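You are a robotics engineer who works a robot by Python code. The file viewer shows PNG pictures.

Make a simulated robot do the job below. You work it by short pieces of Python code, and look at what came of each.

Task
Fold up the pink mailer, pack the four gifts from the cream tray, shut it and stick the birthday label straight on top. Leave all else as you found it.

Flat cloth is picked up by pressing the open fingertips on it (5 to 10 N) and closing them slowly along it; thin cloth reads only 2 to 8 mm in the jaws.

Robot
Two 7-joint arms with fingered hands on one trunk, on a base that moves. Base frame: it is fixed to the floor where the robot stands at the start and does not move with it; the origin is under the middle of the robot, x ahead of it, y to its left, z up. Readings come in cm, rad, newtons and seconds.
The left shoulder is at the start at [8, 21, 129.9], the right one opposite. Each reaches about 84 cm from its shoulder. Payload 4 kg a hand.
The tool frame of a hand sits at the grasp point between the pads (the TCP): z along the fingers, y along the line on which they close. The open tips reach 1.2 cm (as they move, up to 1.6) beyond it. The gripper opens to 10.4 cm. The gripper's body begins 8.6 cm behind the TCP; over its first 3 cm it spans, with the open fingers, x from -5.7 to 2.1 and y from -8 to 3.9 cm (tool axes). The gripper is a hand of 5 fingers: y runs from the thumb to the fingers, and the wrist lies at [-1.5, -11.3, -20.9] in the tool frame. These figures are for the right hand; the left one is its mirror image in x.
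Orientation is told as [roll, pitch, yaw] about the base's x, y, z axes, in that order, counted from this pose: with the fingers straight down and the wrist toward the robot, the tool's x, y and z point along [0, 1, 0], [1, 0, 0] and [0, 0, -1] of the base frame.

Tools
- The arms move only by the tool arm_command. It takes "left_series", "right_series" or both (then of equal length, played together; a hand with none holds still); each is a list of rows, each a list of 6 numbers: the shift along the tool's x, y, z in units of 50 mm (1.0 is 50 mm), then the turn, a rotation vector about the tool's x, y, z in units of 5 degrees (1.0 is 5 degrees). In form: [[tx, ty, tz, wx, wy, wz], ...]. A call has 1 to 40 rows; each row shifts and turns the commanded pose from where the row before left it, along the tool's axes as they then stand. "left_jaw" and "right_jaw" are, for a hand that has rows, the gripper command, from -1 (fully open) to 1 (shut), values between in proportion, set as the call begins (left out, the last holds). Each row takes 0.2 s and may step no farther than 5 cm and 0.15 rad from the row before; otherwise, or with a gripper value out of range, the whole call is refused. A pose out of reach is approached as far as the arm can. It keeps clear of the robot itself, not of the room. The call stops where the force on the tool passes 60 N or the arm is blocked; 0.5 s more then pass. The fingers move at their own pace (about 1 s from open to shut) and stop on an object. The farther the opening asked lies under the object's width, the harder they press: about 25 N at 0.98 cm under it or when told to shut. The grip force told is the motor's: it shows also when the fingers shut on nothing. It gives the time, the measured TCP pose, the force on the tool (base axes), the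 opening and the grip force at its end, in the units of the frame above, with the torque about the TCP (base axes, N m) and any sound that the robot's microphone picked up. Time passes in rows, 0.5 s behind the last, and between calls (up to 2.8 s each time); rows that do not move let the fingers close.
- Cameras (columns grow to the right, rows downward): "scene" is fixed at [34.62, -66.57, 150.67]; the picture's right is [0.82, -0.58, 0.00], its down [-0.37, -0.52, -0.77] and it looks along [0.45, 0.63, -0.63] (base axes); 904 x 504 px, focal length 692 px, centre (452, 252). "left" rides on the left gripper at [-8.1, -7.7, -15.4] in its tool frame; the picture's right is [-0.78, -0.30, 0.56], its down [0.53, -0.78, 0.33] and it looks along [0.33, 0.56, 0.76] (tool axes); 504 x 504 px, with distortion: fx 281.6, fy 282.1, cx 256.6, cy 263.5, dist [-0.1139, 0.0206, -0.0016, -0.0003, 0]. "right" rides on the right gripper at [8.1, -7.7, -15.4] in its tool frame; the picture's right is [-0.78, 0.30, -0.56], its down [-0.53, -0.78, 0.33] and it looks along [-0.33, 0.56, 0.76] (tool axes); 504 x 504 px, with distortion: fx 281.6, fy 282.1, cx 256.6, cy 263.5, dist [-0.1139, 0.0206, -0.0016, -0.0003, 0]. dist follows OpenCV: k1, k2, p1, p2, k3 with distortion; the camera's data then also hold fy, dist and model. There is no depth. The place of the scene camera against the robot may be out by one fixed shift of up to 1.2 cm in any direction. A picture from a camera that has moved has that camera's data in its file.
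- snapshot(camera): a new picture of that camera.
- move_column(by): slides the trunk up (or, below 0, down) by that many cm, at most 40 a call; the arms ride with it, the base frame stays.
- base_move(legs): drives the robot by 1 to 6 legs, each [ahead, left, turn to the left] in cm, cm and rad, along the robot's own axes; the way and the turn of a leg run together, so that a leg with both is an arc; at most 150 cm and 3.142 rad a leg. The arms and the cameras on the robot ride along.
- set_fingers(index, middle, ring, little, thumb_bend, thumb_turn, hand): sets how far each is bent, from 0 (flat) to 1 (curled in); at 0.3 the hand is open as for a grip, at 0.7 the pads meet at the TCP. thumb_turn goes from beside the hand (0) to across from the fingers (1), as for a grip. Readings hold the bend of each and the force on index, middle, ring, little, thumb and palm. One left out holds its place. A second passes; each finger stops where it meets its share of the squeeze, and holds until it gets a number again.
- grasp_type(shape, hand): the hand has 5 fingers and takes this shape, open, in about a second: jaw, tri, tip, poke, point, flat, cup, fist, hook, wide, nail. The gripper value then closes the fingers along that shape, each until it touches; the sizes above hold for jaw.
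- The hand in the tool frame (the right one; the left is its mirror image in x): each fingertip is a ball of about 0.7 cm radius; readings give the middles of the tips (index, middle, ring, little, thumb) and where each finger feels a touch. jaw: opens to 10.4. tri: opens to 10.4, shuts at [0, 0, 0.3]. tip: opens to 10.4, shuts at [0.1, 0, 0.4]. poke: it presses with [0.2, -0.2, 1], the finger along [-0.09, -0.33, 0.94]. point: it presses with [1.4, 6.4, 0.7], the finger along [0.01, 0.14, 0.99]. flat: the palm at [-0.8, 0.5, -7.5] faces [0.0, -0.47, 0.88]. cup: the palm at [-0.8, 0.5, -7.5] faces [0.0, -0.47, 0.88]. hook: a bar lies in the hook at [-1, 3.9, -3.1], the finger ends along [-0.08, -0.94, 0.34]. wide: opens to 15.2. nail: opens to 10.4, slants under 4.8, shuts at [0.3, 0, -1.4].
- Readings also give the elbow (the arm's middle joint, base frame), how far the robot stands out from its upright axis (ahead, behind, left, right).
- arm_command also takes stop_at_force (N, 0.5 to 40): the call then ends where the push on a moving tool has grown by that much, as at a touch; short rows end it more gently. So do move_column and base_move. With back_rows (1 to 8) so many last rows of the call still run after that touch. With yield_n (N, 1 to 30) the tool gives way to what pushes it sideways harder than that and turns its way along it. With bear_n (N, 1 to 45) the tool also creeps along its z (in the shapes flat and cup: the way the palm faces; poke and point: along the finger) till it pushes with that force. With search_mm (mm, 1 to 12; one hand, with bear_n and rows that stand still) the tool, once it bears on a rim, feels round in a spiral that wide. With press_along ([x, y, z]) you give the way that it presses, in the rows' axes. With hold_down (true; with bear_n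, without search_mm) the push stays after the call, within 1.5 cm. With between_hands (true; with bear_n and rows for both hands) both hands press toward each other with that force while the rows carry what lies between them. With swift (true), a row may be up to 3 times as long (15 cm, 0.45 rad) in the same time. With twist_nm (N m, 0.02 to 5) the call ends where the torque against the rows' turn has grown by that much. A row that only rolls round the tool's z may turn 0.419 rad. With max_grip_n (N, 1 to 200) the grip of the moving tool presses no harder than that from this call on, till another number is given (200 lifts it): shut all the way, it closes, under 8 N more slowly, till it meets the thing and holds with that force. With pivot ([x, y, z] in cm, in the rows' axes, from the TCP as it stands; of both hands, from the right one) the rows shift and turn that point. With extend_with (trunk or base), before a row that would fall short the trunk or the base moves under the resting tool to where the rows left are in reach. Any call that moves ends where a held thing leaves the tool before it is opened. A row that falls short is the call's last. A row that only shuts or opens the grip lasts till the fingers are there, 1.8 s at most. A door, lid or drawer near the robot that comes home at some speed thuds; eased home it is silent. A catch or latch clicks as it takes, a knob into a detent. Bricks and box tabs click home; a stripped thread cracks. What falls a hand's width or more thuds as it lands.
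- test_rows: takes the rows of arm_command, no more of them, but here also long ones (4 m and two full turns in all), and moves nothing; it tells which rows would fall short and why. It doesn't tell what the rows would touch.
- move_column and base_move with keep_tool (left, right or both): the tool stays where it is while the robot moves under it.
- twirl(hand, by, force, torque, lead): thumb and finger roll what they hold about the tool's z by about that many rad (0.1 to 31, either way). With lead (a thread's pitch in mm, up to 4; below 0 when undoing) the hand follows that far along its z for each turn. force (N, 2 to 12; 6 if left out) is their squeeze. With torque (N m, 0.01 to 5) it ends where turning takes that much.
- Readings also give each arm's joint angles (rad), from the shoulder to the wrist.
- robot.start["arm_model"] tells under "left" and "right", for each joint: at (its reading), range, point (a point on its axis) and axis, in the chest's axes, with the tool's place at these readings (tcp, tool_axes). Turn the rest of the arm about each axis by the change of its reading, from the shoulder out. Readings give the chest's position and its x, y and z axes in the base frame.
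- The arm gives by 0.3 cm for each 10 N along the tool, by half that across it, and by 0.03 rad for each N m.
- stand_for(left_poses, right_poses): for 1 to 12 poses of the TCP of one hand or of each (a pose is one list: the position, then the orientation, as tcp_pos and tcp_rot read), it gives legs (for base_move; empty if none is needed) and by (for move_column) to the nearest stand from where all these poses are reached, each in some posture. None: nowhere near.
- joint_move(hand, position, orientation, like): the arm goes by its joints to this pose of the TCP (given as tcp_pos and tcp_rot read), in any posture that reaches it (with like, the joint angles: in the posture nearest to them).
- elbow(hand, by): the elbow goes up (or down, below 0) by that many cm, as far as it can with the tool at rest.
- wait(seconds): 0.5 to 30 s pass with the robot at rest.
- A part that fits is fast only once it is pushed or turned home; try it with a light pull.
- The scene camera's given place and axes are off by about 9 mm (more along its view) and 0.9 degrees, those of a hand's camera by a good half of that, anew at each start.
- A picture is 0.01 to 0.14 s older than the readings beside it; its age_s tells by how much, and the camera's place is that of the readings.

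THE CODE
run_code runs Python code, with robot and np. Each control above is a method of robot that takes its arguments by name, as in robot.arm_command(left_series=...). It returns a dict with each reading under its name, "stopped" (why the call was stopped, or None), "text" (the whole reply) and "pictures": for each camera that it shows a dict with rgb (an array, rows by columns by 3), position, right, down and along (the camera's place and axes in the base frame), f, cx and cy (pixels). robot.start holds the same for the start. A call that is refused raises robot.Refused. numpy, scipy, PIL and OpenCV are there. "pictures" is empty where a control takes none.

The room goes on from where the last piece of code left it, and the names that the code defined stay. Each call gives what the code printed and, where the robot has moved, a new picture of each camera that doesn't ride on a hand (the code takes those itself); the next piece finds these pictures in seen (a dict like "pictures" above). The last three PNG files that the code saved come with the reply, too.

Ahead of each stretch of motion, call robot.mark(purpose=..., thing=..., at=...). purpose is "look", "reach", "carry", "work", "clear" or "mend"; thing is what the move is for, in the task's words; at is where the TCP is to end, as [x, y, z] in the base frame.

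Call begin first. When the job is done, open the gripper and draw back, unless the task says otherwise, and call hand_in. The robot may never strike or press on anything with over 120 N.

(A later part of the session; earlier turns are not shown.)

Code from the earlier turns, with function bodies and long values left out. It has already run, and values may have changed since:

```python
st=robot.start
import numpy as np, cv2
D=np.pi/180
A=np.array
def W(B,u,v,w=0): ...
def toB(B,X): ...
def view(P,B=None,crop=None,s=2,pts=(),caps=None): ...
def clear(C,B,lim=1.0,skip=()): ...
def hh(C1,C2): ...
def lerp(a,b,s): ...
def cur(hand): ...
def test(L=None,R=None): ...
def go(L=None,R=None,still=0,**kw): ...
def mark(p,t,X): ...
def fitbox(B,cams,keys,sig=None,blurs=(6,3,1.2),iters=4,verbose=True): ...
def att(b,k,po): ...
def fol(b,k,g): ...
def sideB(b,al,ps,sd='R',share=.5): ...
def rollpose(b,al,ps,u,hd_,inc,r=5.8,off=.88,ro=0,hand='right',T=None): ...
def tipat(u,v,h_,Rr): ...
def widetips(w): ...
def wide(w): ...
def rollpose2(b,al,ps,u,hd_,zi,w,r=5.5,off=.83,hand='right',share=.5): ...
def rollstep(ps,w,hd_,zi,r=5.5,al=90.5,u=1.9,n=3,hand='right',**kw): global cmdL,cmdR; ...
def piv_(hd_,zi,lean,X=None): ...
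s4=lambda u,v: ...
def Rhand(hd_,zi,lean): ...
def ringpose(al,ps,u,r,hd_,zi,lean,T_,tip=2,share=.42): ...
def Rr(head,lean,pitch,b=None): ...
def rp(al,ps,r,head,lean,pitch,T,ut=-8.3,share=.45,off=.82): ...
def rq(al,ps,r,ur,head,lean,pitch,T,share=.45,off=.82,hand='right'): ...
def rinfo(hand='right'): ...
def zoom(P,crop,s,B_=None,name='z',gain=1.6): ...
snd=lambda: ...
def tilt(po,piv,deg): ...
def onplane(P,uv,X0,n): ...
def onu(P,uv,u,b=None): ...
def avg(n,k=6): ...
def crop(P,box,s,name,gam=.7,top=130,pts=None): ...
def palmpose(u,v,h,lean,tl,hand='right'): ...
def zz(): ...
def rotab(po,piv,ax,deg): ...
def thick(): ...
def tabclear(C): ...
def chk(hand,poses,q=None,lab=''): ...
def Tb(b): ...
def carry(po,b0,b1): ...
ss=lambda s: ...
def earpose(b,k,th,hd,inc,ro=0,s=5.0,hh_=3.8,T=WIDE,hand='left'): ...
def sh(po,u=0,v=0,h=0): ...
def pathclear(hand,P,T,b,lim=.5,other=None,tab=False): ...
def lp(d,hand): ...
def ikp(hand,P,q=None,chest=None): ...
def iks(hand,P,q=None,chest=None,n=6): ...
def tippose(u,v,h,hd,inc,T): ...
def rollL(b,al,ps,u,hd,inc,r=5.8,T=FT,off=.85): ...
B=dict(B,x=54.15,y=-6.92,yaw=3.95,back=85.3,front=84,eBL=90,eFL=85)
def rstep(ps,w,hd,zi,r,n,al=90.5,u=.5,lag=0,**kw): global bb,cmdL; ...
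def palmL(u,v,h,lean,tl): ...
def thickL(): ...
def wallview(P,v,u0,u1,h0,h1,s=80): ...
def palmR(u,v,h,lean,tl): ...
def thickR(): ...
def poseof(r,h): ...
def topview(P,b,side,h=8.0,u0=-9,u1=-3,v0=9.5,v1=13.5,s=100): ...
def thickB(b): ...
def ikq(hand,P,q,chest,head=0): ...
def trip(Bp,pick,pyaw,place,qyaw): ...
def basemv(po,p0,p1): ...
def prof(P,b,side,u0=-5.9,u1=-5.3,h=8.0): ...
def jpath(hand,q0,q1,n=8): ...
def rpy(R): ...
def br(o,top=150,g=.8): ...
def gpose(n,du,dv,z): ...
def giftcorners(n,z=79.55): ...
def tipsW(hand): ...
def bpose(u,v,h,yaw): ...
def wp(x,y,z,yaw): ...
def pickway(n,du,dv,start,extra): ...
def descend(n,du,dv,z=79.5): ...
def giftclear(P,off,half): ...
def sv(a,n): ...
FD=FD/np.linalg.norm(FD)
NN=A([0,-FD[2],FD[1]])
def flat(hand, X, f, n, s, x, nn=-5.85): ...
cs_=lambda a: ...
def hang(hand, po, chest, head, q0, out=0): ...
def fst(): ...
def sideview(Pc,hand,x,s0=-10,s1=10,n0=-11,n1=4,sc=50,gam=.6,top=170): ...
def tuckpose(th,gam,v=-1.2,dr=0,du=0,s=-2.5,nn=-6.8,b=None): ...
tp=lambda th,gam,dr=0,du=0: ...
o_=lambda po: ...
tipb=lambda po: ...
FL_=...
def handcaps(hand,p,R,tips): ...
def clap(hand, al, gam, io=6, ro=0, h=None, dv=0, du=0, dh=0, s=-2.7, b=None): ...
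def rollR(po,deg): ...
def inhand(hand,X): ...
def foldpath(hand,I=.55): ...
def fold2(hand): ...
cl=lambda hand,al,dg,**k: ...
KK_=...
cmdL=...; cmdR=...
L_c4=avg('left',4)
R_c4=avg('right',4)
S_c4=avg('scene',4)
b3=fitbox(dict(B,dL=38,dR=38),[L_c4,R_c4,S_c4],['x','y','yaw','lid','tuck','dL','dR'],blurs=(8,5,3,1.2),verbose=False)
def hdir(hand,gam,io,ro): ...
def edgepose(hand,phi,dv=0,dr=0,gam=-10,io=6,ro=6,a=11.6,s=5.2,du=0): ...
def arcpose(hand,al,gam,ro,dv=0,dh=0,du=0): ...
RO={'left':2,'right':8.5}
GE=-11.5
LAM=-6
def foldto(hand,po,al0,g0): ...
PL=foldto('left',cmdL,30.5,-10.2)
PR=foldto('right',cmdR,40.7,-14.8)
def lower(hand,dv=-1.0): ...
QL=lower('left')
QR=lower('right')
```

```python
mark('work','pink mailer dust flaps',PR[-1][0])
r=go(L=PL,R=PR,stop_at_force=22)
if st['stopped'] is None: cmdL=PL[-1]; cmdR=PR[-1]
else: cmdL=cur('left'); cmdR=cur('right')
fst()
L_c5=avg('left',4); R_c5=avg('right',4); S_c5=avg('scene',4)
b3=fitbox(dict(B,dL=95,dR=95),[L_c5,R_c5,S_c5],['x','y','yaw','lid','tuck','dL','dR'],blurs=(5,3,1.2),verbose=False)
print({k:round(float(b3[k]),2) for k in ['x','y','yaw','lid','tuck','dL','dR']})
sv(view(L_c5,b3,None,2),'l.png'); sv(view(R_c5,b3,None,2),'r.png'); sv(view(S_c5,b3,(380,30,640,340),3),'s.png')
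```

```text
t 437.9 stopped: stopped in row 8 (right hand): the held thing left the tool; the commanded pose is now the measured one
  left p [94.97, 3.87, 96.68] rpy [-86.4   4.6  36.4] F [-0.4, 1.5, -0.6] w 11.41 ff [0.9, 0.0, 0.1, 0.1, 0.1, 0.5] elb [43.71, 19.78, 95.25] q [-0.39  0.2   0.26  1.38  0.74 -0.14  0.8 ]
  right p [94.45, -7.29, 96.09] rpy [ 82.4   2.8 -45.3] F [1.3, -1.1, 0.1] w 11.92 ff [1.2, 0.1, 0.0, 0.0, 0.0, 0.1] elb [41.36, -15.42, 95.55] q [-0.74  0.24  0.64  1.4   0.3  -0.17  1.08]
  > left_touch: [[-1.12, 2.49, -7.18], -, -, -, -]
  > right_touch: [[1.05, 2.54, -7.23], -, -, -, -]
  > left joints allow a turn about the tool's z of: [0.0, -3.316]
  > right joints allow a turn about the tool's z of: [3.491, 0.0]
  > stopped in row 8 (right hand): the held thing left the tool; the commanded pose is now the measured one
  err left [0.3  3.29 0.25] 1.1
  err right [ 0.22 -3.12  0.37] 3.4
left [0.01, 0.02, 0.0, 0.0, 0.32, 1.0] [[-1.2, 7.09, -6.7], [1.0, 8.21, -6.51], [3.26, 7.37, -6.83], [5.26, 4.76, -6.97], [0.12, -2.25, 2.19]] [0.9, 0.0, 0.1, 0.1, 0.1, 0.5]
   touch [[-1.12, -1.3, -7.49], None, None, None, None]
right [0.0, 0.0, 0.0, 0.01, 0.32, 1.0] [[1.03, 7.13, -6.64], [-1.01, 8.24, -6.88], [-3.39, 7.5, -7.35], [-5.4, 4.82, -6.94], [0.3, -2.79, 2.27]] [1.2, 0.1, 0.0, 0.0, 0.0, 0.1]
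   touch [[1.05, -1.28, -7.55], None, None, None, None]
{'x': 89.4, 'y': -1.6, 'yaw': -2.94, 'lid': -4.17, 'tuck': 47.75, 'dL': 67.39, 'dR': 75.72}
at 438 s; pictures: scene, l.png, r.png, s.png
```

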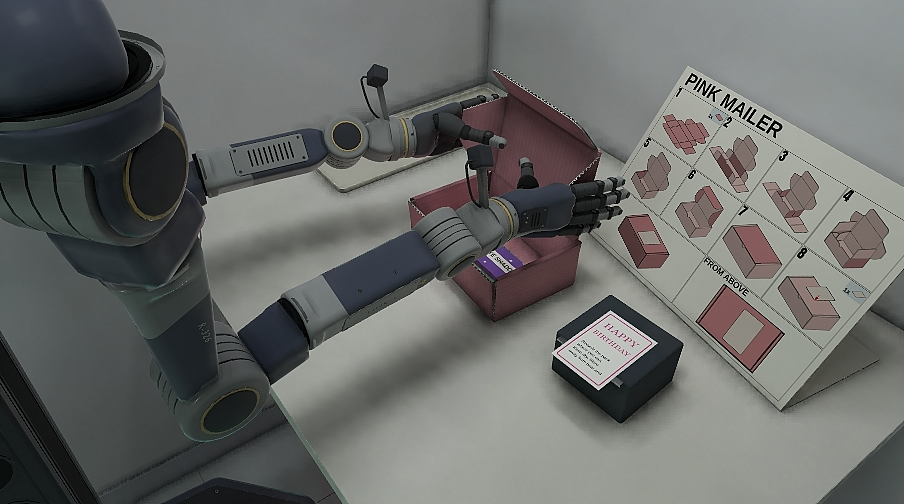

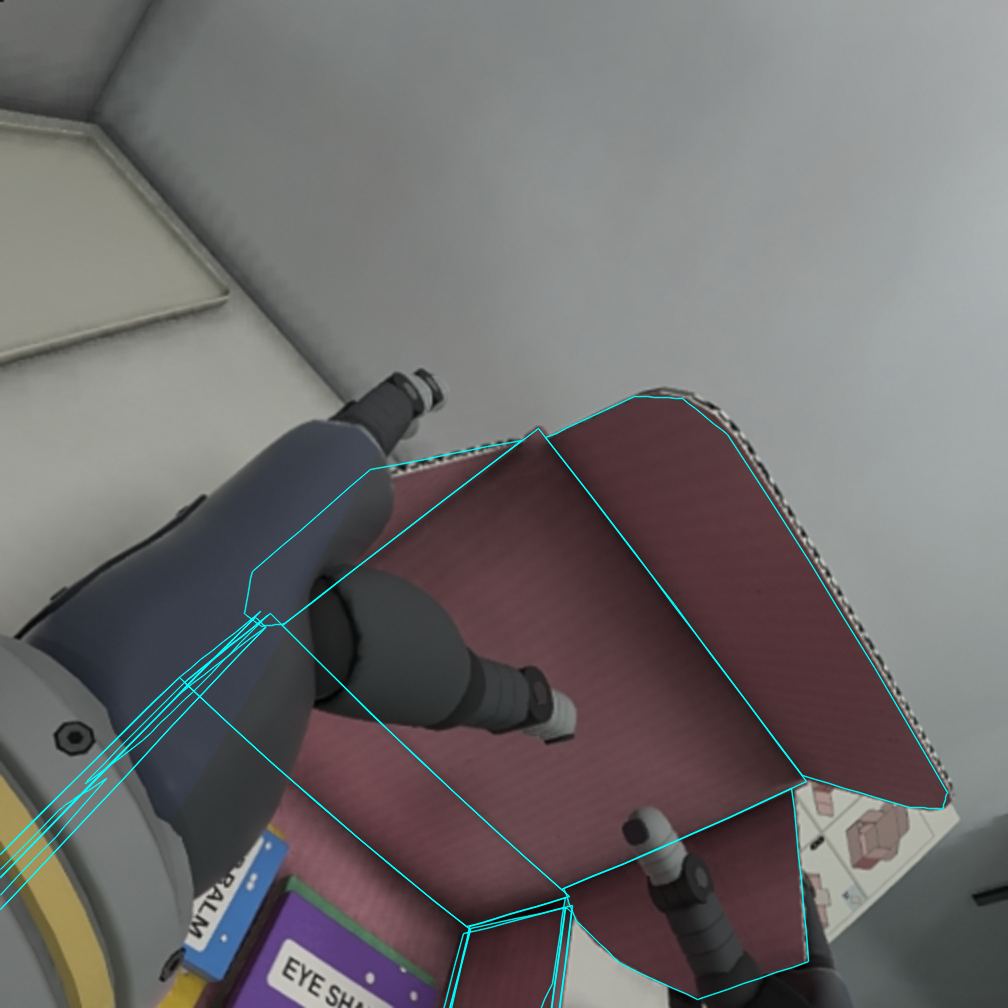

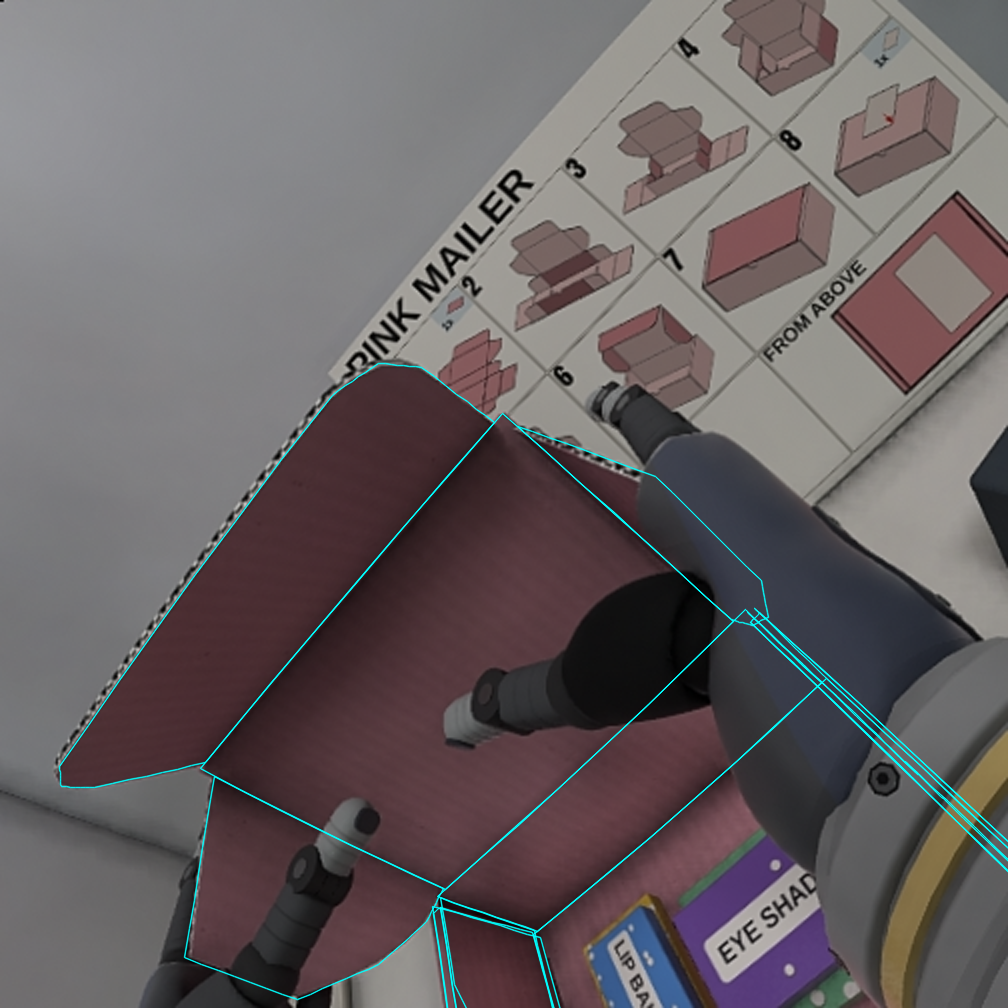

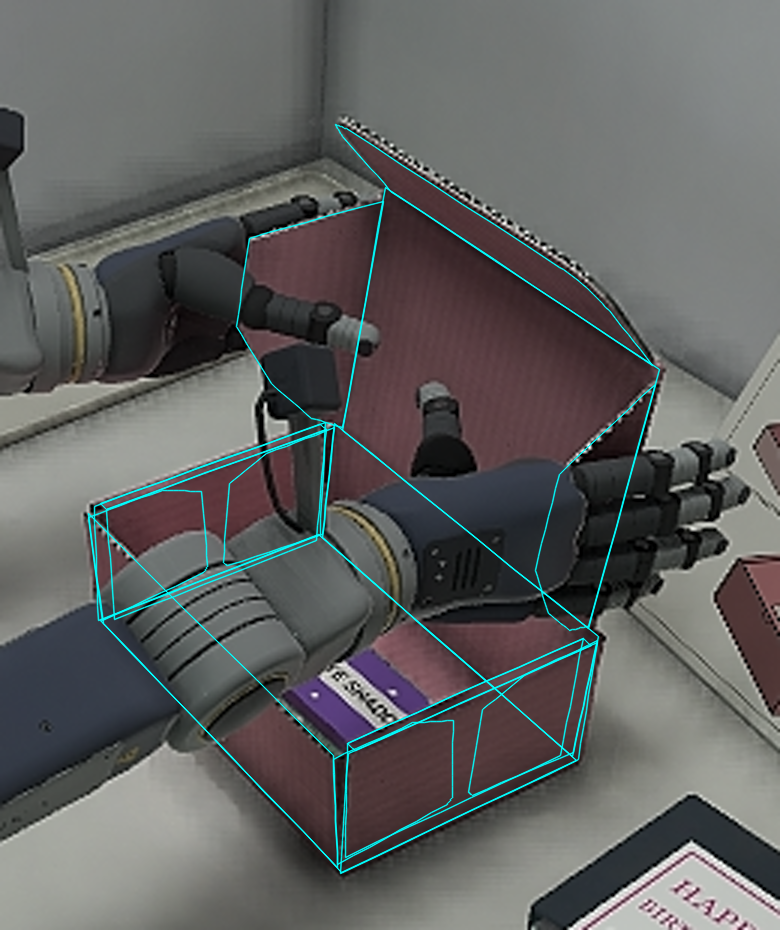

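```python
B.update(x=89.4,y=-1.58,yaw=-3.1,lid=-3.3,dL=67.4,dR=75.7)
RO={'left':1,'right':15}; GE=-13.5; LAM=-6.5
def edgepose(hand,phi,dv=0,dr=0,gam=None,io=6,ro=None,a=11.3,s=5.5,du=0):
    gam=GE if gam is None else gam; ro=RO[hand] if ro is None else ro
    sg=-1 if hand=='right' else 1
    c,s_=cs_(phi); E=A([7.87-(a+dr)*s_+du,sg*(10.55+dv+.76),7.74+(a+dr)*c])
    f,n=hdir(hand,gam,io,ro)
    return flat(hand,E,f,n,s,1.17,-7.22)
root=lambda hand,po: toB(B,po[0]+po[1]@(A([1.1 if hand=='right' else -1.1,0,0])-1.3*FD-8.3*NN))
cmdL=cur('left'); cmdR=cur('right')
for h_,po in (('left',cmdL),('right',cmdR)):
    print(h_,np.round(root(h_,po),2),np.round(root(h_,edgepose(h_,LAM)),2))
def fin_(hand,po):
    e=edgepose(hand,LAM,dv=-.2)
    P=[po]+[sh(lerp(po,e,t),-.25*np.sin(np.pi*t)) for t in np.linspace(0,1,8)[1:]]
    return P+[edgepose(hand,LAM,dv=d) for d in (-.55,-.85,-.85,-.85)]
PL=fin_('left',cmdL); PR=fin_('right',cmdR)
QL=lower('left') if False else None
def lower(hand,dv=-1.0):
    return [edgepose(hand,p_,dv=dv,dr=d) for p_,d in ((-4.5,-.35),(0,-.55),(5,-.6),(10,-.6),(15,-.6),(20,-.55),(25,-.5),(30,-.45),(35,-.4),(40,-.35),(44,-.3))]
QL=lower('left'); QR=lower('right')
print(test(L=PL+QL,R=PR+QR))
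print([np.round(toB(B,po[0]+po[1]@A(st[h_+'_fingertips'][4])),2) for h_,po in (('left',edgepose('left',LAM)),('right',edgepose('right',LAM)))])
for hand,Q in (('left',QL),('right',QR)):
    for po,p_ in zip(Q[4::2],(15,25,35,44)):
        b=dict(B,dL=95,dR=95,lid=p_+3.5)
        print(hand,p_,clear(handcaps(hand,*sh(po,0,(1 if hand=='left' else -1)*1.0,.3),'flat'),b,.8))
```

```text
left [ 2.62 13.68 19.89] [ 2.32 10.78 19.63]
right [  2.41 -13.12  19.93] [  2.35 -10.77  19.89]
TEST: every row is in reach
left fingertips at the last pose, as now bent (base frame): [[92.0, 8.5, 93.5], [92.8, 8.4, 91.2], [91.8, 8.7, 89.0], [89.0, 8.4, 87.3], [84.2, -1.8, 93.1]]
right fingertips at the last pose, as now bent (base frame): [[90.8, -11.7, 93.3], [91.5, -12.7, 91.3], [90.2, -13.4, 89.3], [87.5, -12.7, 87.4], [83.4, -0.8, 91.3]]
None
[array([ 3.69,  0.35, 18.33]), array([ 2.89, -0.61, 16.57])]
left 15 [('lid', 'ring3', -0.15), ('dL', 'lit3', -0.63)]
left 25 [('lid', 'ring3', -0.0), ('dL', 'lit3', -0.55)]
left 35 [('lid', 'idx2', 0.04), ('dL', 'lit3', -0.48)]
left 44 [('lid', 'idx2', 0.04), ('tuck', 'palm', 0.08), ('dL', 'lit3', -0.42)]
right 15 [('lid', 'idx2', 0.06), ('dR', 'idx1', -0.09)]
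right 25 [('lid', 'idx2', 0.05), ('dR', 'idx1', -0.05)]
right 35 [('lid', 'idx2', 0.04), ('dR', 'idx1', -0.03)]
right 44 [('lid', 'idx2', 0.04), ('tuck', 'palm', -0.11), ('dR', 'idx1', -0.02)]
at 438 s; pictures: scene
```

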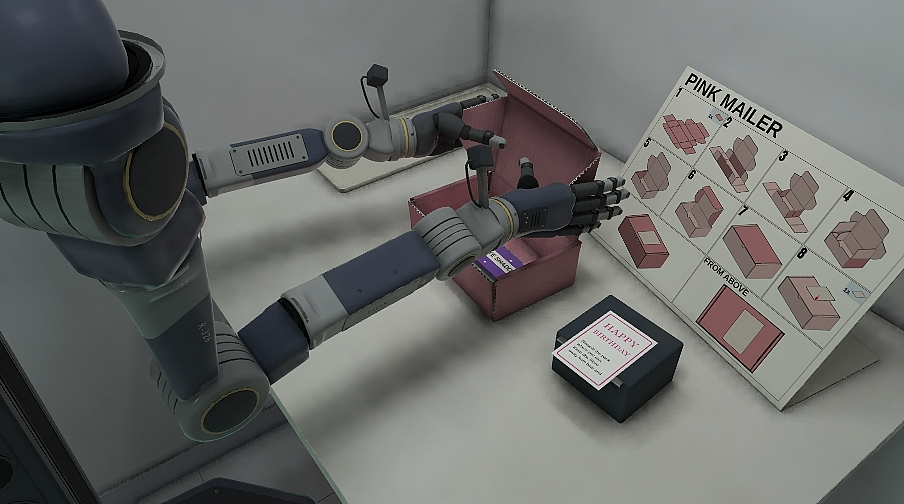

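```python
mark('work','pink mailer dust flaps',PR[-1][0])
r=go(L=PL,R=PR,stop_at_force=22)
if st['stopped'] is None: cmdL=PL[-1]; cmdR=PR[-1]
else: cmdL=cur('left'); cmdR=cur('right')
fst()
L_c5=avg('left',4); R_c5=avg('right',4); S_c5=avg('scene',4)
b3=fitbox(dict(B,dL=95,dR=95),[L_c5,R_c5,S_c5],['x','y','yaw','lid','tuck','dL','dR'],blurs=(5,3,1.2),verbose=False)
print({k:round(float(b3[k]),2) for k in ['x','y','yaw','lid','tuck','dL','dR']})
sv(view(L_c5,b3,None,2),'l.png'); sv(view(R_c5,b3,None,2),'r.png'); sv(view(S_c5,b3,(380,30,640,340),3),'s.png')
```

```text
t 439.1 stopped: stopped in row 4 (left hand): the held thing left the tool; the commanded pose is now the measured one
  left p [94.84, 3.09, 96.64] rpy [-86.1   4.5  37.1] F [-0.5, 1.5, -0.2] w 11.52 ff [0.0, 0.1, 0.0, 1.0, 0.0, 0.2] elb [43.69, 18.86, 95.12] q [-0.54  0.21  0.4   1.38  0.57 -0.13  0.94]
  right p [94.17, -6.55, 95.69] rpy [ 79.7   1.3 -45.2] F [1.2, -1.1, 0.5] w 11.66 ff [1.2, 0.0, 0.1, 0.0, 0.0, 0.1] elb [41.3, -14.91, 95.37] q [-0.84  0.25  0.73  1.41  0.19 -0.19  1.13]
  > left_touch: [-, -, -, [4.87, 2.67, -6.62], -]
  > right_touch: [[1.04, 2.65, -7.21], -, -, -, -]
  > left joints allow a turn about the tool's z of: [0.0, -3.491]
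  > right joints allow a turn about the tool's z of: [3.491, 0.0]
  > stopped in row 4 (left hand): the held thing left the tool; the commanded pose is now the measured one
  err left [-0.05  2.81  0.24] 2.4
  err right [-0.17 -2.08  0.97] 6.5
left [0.0, 0.02, 0.0, 0.0, 0.32, 1.0] [[-1.22, 7.24, -6.71], [1.0, 8.21, -6.51], [3.26, 7.37, -6.83], [5.34, 4.87, -6.84], [0.12, -2.25, 2.19]] [0.0, 0.1, 0.0, 1.0, 0.0, 0.2]
   touch [None, None, None, [4.87, -0.87, -7.08], None]
right [0.03, 0.0, 0.0, 0.01, 0.32, 1.0] [[0.91, 7.05, -6.38], [-1.01, 8.24, -6.88], [-3.31, 7.37, -6.88], [-5.4, 4.82, -6.94], [0.3, -2.79, 2.27]] [1.2, 0.0, 0.1, 0.0, 0.0, 0.1]
   touch [[1.04, -1.18, -7.59], None, None, None, None]
{'x': 89.56, 'y': -1.52, 'yaw': -3.1, 'lid': -3.07, 'tuck': 46.69, 'dL': 78.37, 'dR': 83.97}
at 439 s; pictures: scene, l.png, r.png, s.png
```

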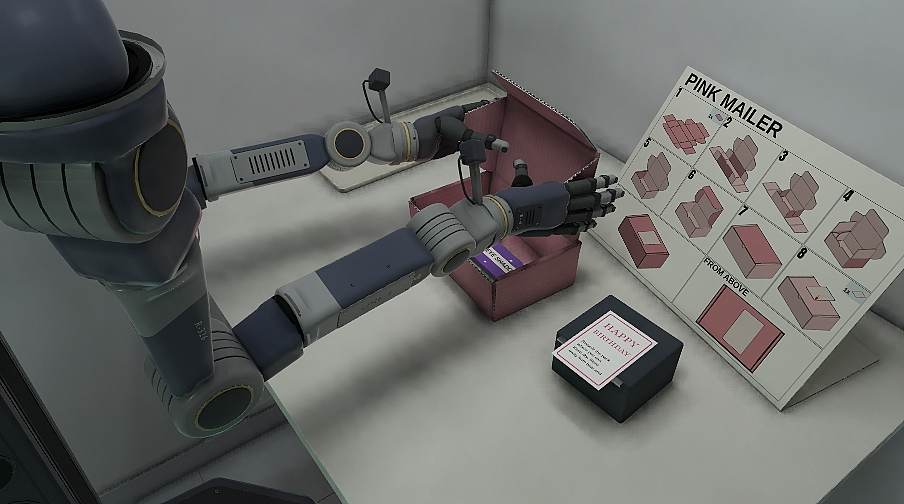

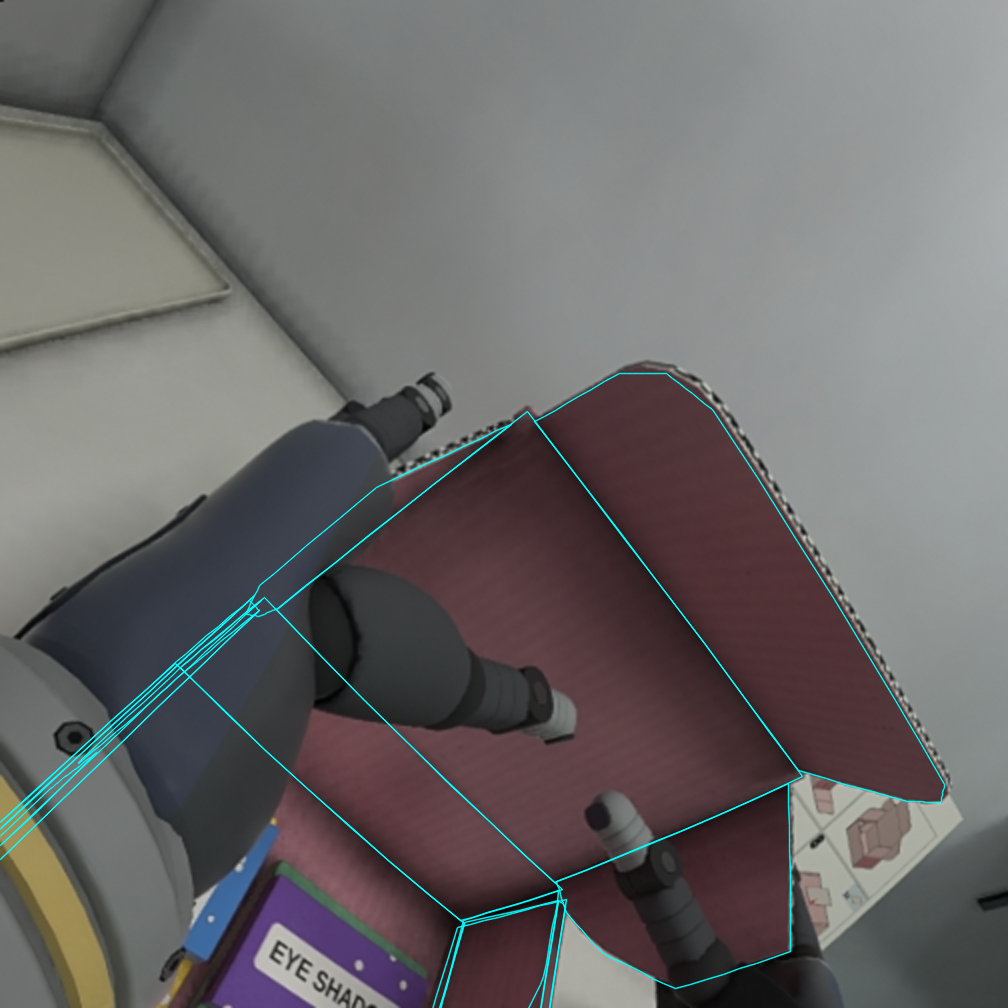

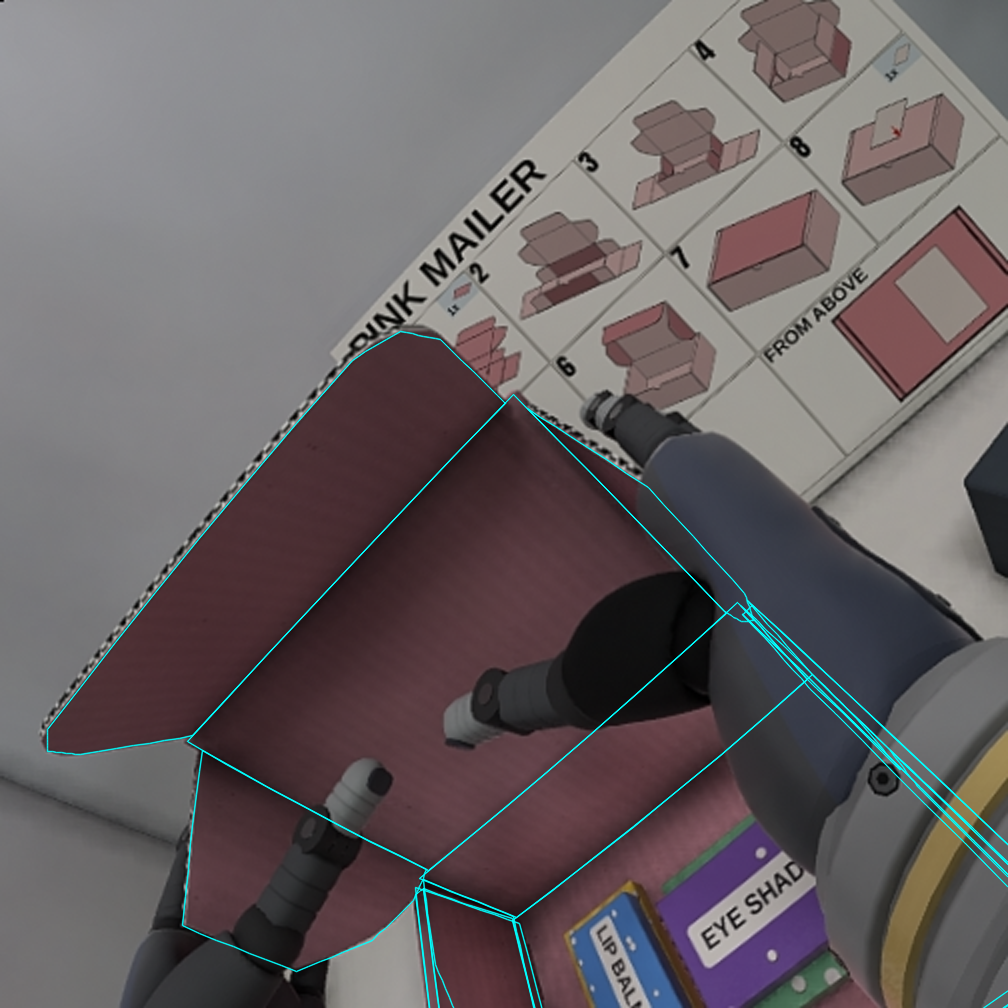

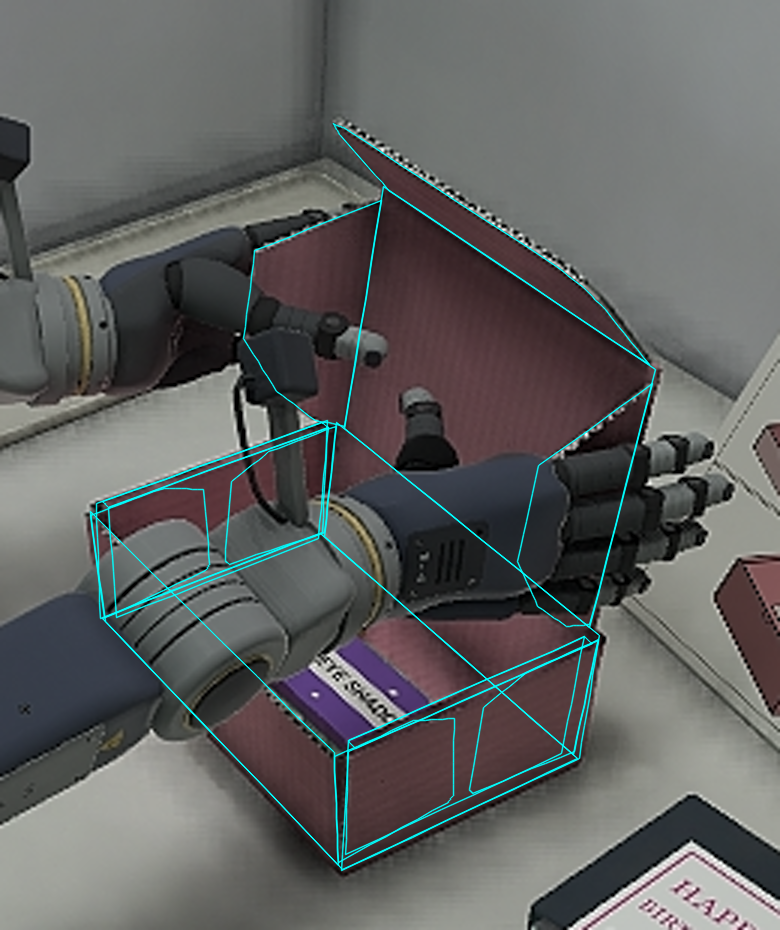

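```python
B.update(x=89.52,y=-1.52,yaw=-3.1,lid=-3.0,dL=78,dR=84); LAM=-6.5
cmdL=cur('left'); cmdR=cur('right')
for h_,po in (('left',cmdL),('right',cmdR)):
    print(h_,np.round(root(h_,po),2),np.round(root(h_,edgepose(h_,LAM,s=5.8)),2))
def fin_(hand,po):
    e=edgepose(hand,LAM,dv=-.2,s=5.8)
    return [po]+[lerp(po,e,t) for t in np.linspace(0,1,6)[1:]]+[edgepose(hand,LAM,dv=d,s=5.8) for d in (-.55,-.85,-.85,-.85)]
PL=fin_('left',cmdL); PR=fin_('right',cmdR)
mark('work','pink mailer dust flaps',PR[-1][0])
r=go(L=PL,R=PR,stop_at_force=22)
if st['stopped'] is None: cmdL=PL[-1]; cmdR=PR[-1]
else: cmdL=cur('left'); cmdR=cur('right')
fst()
L_c5=avg('left',4); R_c5=avg('right',4); S_c5=avg('scene',4)
b3=fitbox(dict(B,dL=95,dR=95),[L_c5,R_c5,S_c5],['x','y','yaw','lid','tuck','dL','dR'],blurs=(5,3,1.2),verbose=False)
print({k:round(float(b3[k]),2) for k in ['x','y','yaw','lid','tuck','dL','dR']})
sv(view(L_c5,b3,None,2),'l.png'); sv(view(R_c5,b3,None,2),'r.png'); sv(view(S_c5,b3,(380,30,640,340),3),'s.png')
```

```text
left [ 2.32 12.78 19.9 ] [ 2.03 10.71 19.66]
right [  2.03 -12.36  19.97] [  2.06 -10.7   19.92]
t 441.5 stopped: None
  left p [94.73, 0.62, 96.35] rpy [-86.    4.2  39.9] F [-0.3, 7.1, 1.5] w 11.35 ff [1.8, 0.1, 0.0, 5.0, 0.0, 0.0] elb [43.09, 15.02, 96.0] q [-0.98  0.29  0.86  1.35  0.25 -0.08  1.11]
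  right p [94.28, -4.78, 94.73] rpy [ 74.3  -1.8 -45.3] F [-1.0, -6.4, 0.3] w 12.36 ff [6.7, 0.0, 0.0, 0.0, 0.0, 0.1] elb [41.37, -12.54, 96.08] q [-1.01  0.31  0.91  1.39 -0.05 -0.22  1.18]
  > left_mean force: [-0.05, 5.93, 0.73]
  > left_touch: [[-1.12, 7.96, -3.32], -, -, [5.52, 7.34, -3.48], -]
  > right_mean force: [-0.43, -6.21, -0.02]
  > right_touch: [[1.14, 8.39, -3.7], -, -, -, -]
  > left joints allow a turn about the tool's z of: [5.236, -3.491]
  > right joints allow a turn about the tool's z of: [3.665, -0.175]
  err left [ 0.02  0.34 -0.09] 0.7
  err right [ 0.11 -0.45 -0.02] 0.8
left [0.02, 0.02, 0.0, 0.0, 0.32, 1.0] [[-1.03, 7.07, -6.7], [1.0, 8.21, -6.51], [3.42, 7.36, -6.92], [5.42, 4.92, -7.21], [0.12, -2.25, 2.19]] [1.8, 0.1, 0.0, 5.0, 0.0, 0.0]
   touch [[-1.12, 5.35, -6.76], None, None, [5.52, 4.73, -6.6], None]
right [0.0, 0.0, 0.0, 0.01, 0.32, 1.0] [[1.14, 7.23, -7.24], [-1.01, 8.24, -6.88], [-3.31, 7.37, -6.88], [-5.4, 4.82, -6.94], [0.3, -2.79, 2.27]] [6.7, 0.0, 0.0, 0.0, 0.0, 0.1]
   touch [[1.14, 5.54, -7.3], None, None, None, None]
{'x': 89.77, 'y': -1.76, 'yaw': -2.57, 'lid': -1.91, 'tuck': 49.11, 'dL': 99.89, 'dR': 85.43}
at 442 s; pictures: scene, l.png, r.png, s.png
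```

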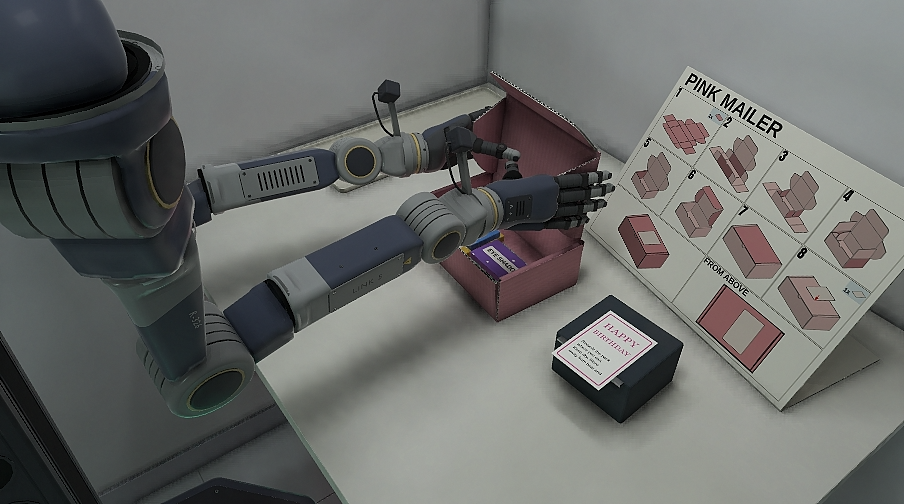

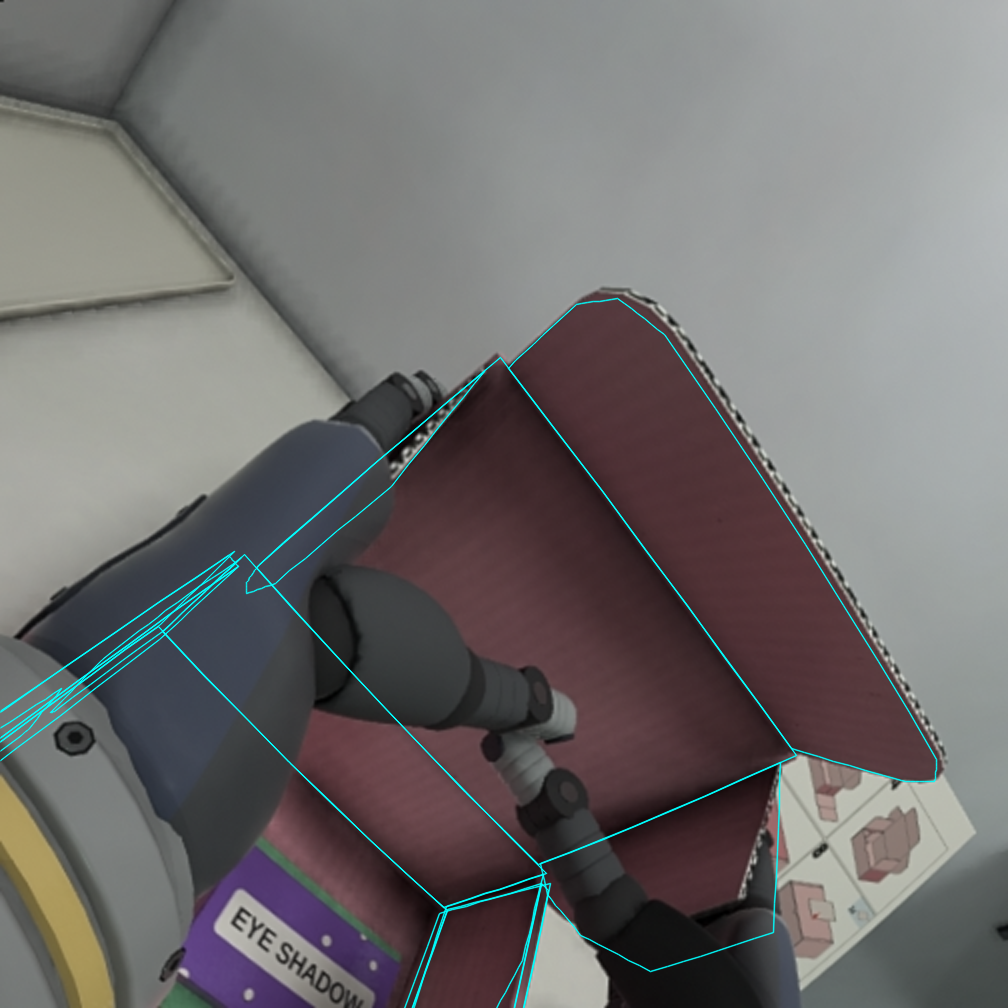

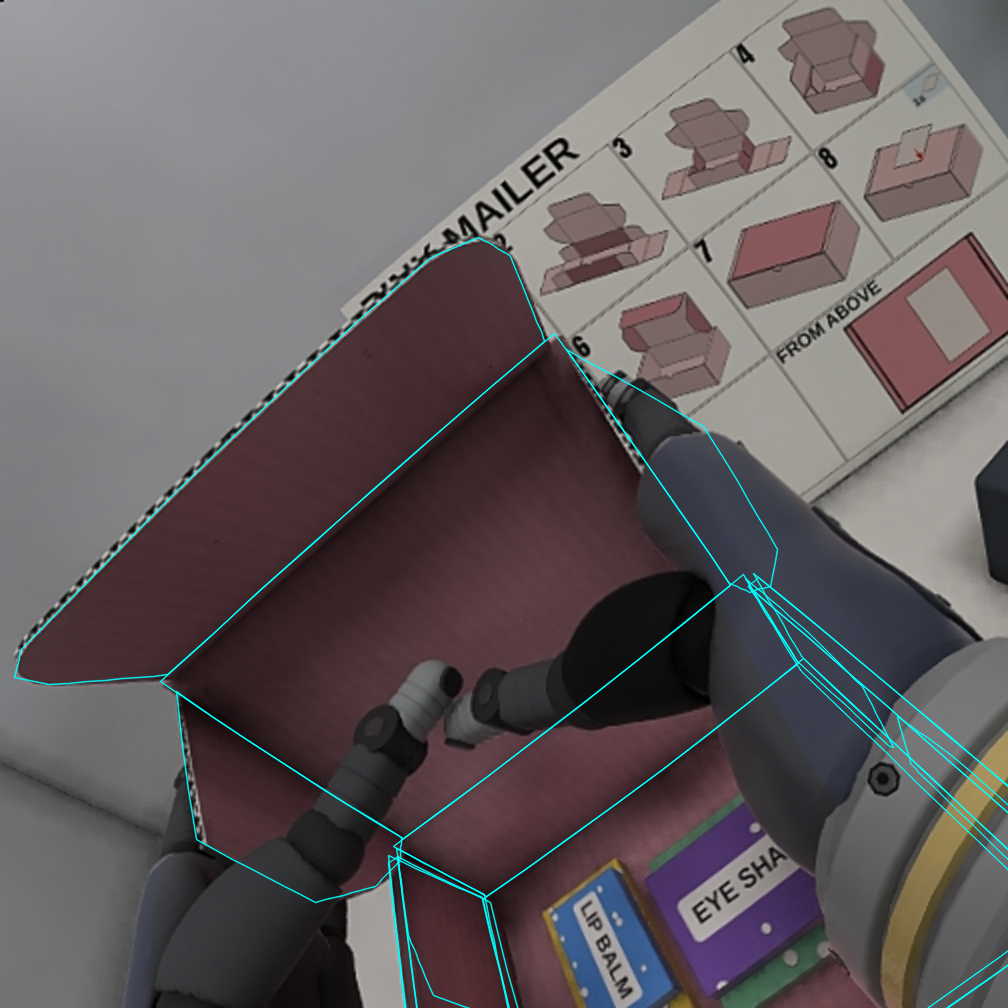

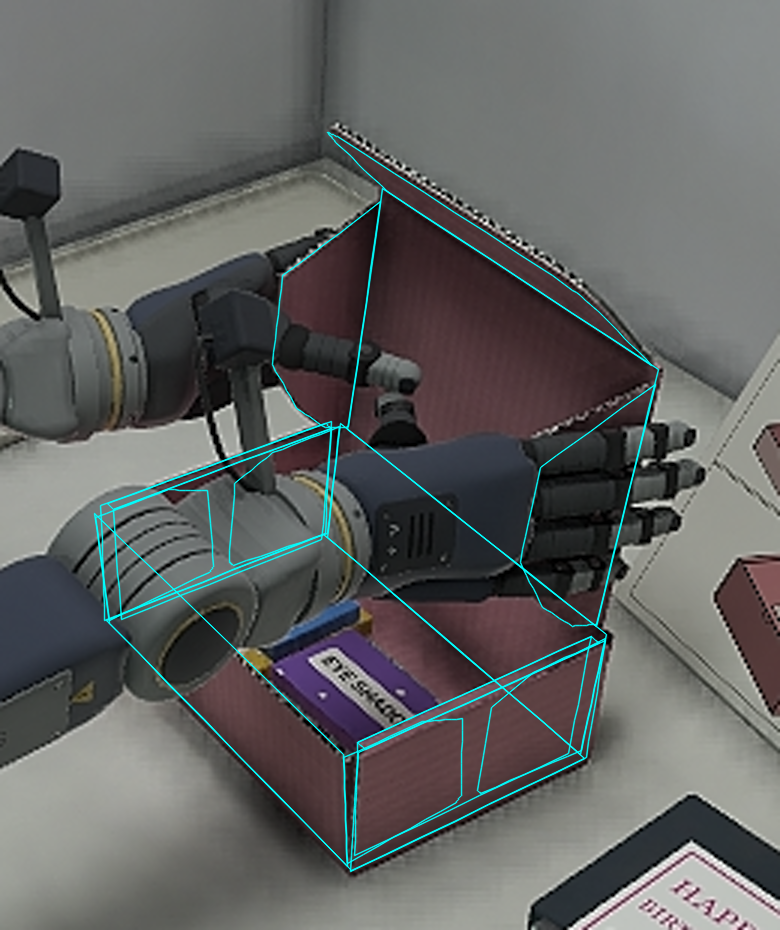

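```python
b3=fitbox(dict(B,dL=100,dR=100,x=89.7,y=-1.72,yaw=-2.7),[L_c5,R_c5,S_c5],['x','y','yaw','lid','tuck','dL','dR'],blurs=(1.2,),verbose=False)
print({k:round(float(b3[k]),2) for k in ['x','y','yaw','lid','tuck','dL','dR']})
for h_ in ('left','right'):
    p,R=cur(h_); print(h_,np.round(toB(b3,p+R@A(st[h_+'_touch'][0])),2))
B.update(x=89.68,y=-1.7,yaw=-2.8,lid=-2.4,dL=99,dR=99)
ip=lambda hand,po,s=5.5: toB(B,po[0]+po[1]@(A([1.17 if hand=='right' else -1.17,0,0])+s*FD-7.22*NN))
for h_,po in (('left',cmdL),('right',cmdR)):
    X=ip(h_,po); print(h_,np.round(X,2),'a',round(np.hypot(X[0]-7.87,X[2]-7.74),2),'phi',round(np.degrees(np.arctan2(7.87-X[0],X[2]-7.74)),1))
RO2={'left':6,'right':19}
def lower(hand,po,phis=(-2.5,1.5,6,11,16,21,26,31,36,40.5,44.5)):
    X=ip(hand,po); a0=np.hypot(X[0]-7.87,X[2]-7.74); ph0=np.degrees(np.arctan2(7.87-X[0],X[2]-7.74)); dv0=abs(X[1])-11.31
    P=[po]
    seq=[(ph0+.5,.4,-.2),(ph0+1.5,.8,-.38)]+[(p_,1,-.45 if p_<22 else -.35) for p_ in phis]
    for p_,t,d in seq:
        P.append(edgepose(hand,p_,dv=dv0-.38*t,dr=d,gam=GE+1.5*t,ro=RO[hand]+(RO2[hand]-RO[hand])*t,a=a0,s=5.5))
    return P+[P[-1]]*2
QL=lower('left',cmdL); QR=lower('right',cmdR)
print(np.round([ip('left',po) for po in QL[:4]],2).tolist()); print(np.round([ip('right',po) for po in QR[:4]],2).tolist())
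print(test(L=QL,R=QR))
```

```text
{'x': 89.71, 'y': -1.78, 'yaw': -2.42, 'lid': -2.06, 'tuck': 48.61, 'dL': 100.67, 'dR': 100.43}
left [ 8.68 10.42 18.96]
right [  8.58 -10.85  18.94]
left [ 8.74 10.52 19.  ] a 11.29 phi -4.4
right [  8.64 -10.26  19.  ] a 11.28 phi -3.9
[[8.74, 10.52, 19.0], [8.63, 10.36, 18.81], [8.43, 10.21, 18.64], [8.34, 10.14, 18.57]]
[[8.64, -10.26, 19.0], [8.53, -10.11, 18.81], [8.33, -9.96, 18.64], [8.34, -9.88, 18.56]]
TEST: every row is in reach
left fingertips at the last pose, as now bent (base frame): [[92.0, 8.1, 93.2], [92.9, 8.2, 91.0], [91.7, 8.7, 88.8], [89.1, 8.7, 87.1], [83.9, -1.9, 92.1]]
right fingertips at the last pose, as now bent (base frame): [[91.0, -11.9, 93.5], [91.8, -12.5, 91.2], [90.5, -12.9, 89.1], [87.7, -12.9, 87.4], [83.3, -0.9, 90.6]]
None
at 442 s; pictures: scene
```

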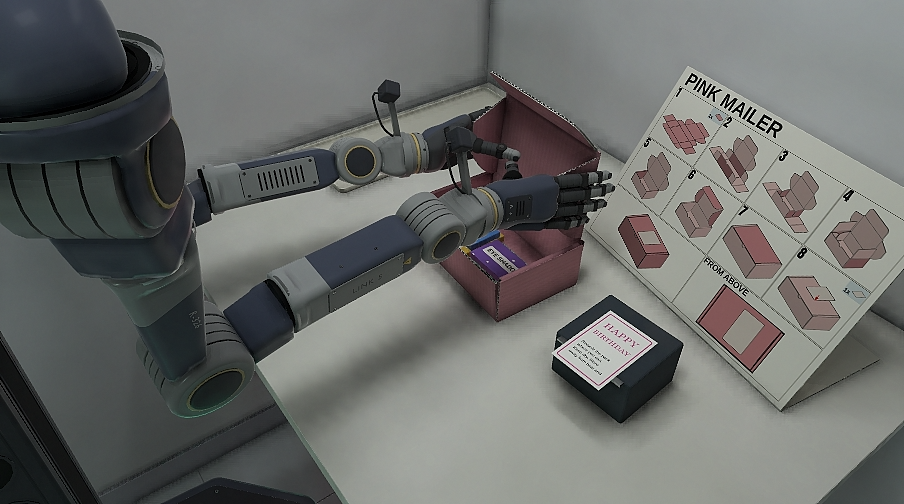

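```python
mark('work','pink mailer lid',QR[-1][0])
r=go(L=QL,R=QR,stop_at_force=20)
if st['stopped'] is None: cmdL=QL[-1]; cmdR=QR[-1]
else: cmdL=cur('left'); cmdR=cur('right')
fst(); snd()
for h_ in ('left','right'):
    X=ip(h_,cur(h_)); print(h_,np.round(X,2),'a',round(np.hypot(X[0]-7.87,X[2]-7.74),2),'phi',round(np.degrees(np.arctan2(7.87-X[0],X[2]-7.74)),1))
ph=np.degrees(np.arctan2(7.87-X[0],X[2]-7.74))
L_c6=avg('left',4); R_c6=avg('right',4); S_c6=avg('scene',4)
b3=fitbox(dict(B,lid=ph+2),[L_c6,R_c6,S_c6],['x','y','yaw','lid','tuck','dL','dR'],blurs=(5,3,1.2),verbose=False)
print({k:round(float(b3[k]),2) for k in ['x','y','yaw','lid','tuck','dL','dR']})
sv(view(L_c6,b3,None,2),'l.png'); sv(view(R_c6,b3,None,2),'r.png'); sv(view(S_c6,b3,(380,70,640,340),3),'s.png')
```

```text
t 448.6 stopped: None
  left p [85.84, 0.8, 92.14] rpy [-81.6   2.3  38.7] F [1.3, 4.9, -0.1] w 11.88 ff [2.6, 1.7, 0.1, 0.8, 0.1, 0.1] elb [38.12, -1.08, 105.9] q [-1.53  0.84  2.14  1.53  1.17 -0.66 -0.61]
  right p [85.45, -4.23, 90.75] rpy [ 70.7  -3.7 -42.9] F [-0.6, -5.5, 2.0] w 12.55 ff [4.6, 0.1, 0.0, 0.0, 0.0, 0.1] elb [35.99, -24.64, 95.21] q [-1.6  -0.12  1.08  1.57 -0.96 -0.37  2.43]
  > left_mean force: [0.5, 5.09, 2.11]
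  > left_touch: [[-1.46, 9.32, -2.69], [1.19, 9.69, -2.09], -, [4.93, 7.36, -3.22], [0.64, -3.42, 0.46]]
  > right_mean force: [0.15, -5.86, -0.17]
  > right_touch: [[1.52, 9.8, -2.5], -, -, -, [0.97, -3.18, 0.07]]
  > left joints allow a turn about the tool's z of: [2.793, -3.84]
  > right joints allow a turn about the tool's z of: [0.873, 0.0]
  err left [-0.07  0.26 -0.23] 0.7
  err right [ 0.04 -0.37 -0.09] 0.7
left [0.0, 0.01, 0.0, 0.0, 0.32, 1.0] [[-1.36, 7.19, -7.37], [1.09, 8.28, -6.76], [3.24, 7.45, -6.95], [5.4, 4.82, -6.77], [0.12, -2.22, 2.04]] [2.6, 1.7, 0.1, 0.8, 0.1, 0.1]
   touch [[-1.46, 6.85, -6.87], [1.19, 7.46, -6.53], None, [4.93, 4.88, -6.38], [0.64, -2.77, 2.06]]
right [0.0, 0.0, 0.0, 0.01, 0.32, 1.0] [[1.38, 7.32, -7.4], [-1.12, 8.33, -6.95], [-3.31, 7.37, -6.88], [-5.4, 4.82, -6.94], [0.3, -2.79, 2.27]] [4.6, 0.1, 0.0, 0.0, 0.0, 0.1]
   touch [[1.52, 7.36, -6.94], None, None, None, [0.97, -2.75, 1.6]]
[]
left [ 0.04 10.43 15.35] a 10.92 phi 45.8
right [  0.17 -10.32  15.44] a 10.89 phi 45.0
{'x': 86.65, 'y': -2.36, 'yaw': 0.43, 'lid': 28.35, 'tuck': 110.73, 'dL': 105.75, 'dR': 107.93}
at 450 s; pictures: scene, l.png, r.png, s.png
```

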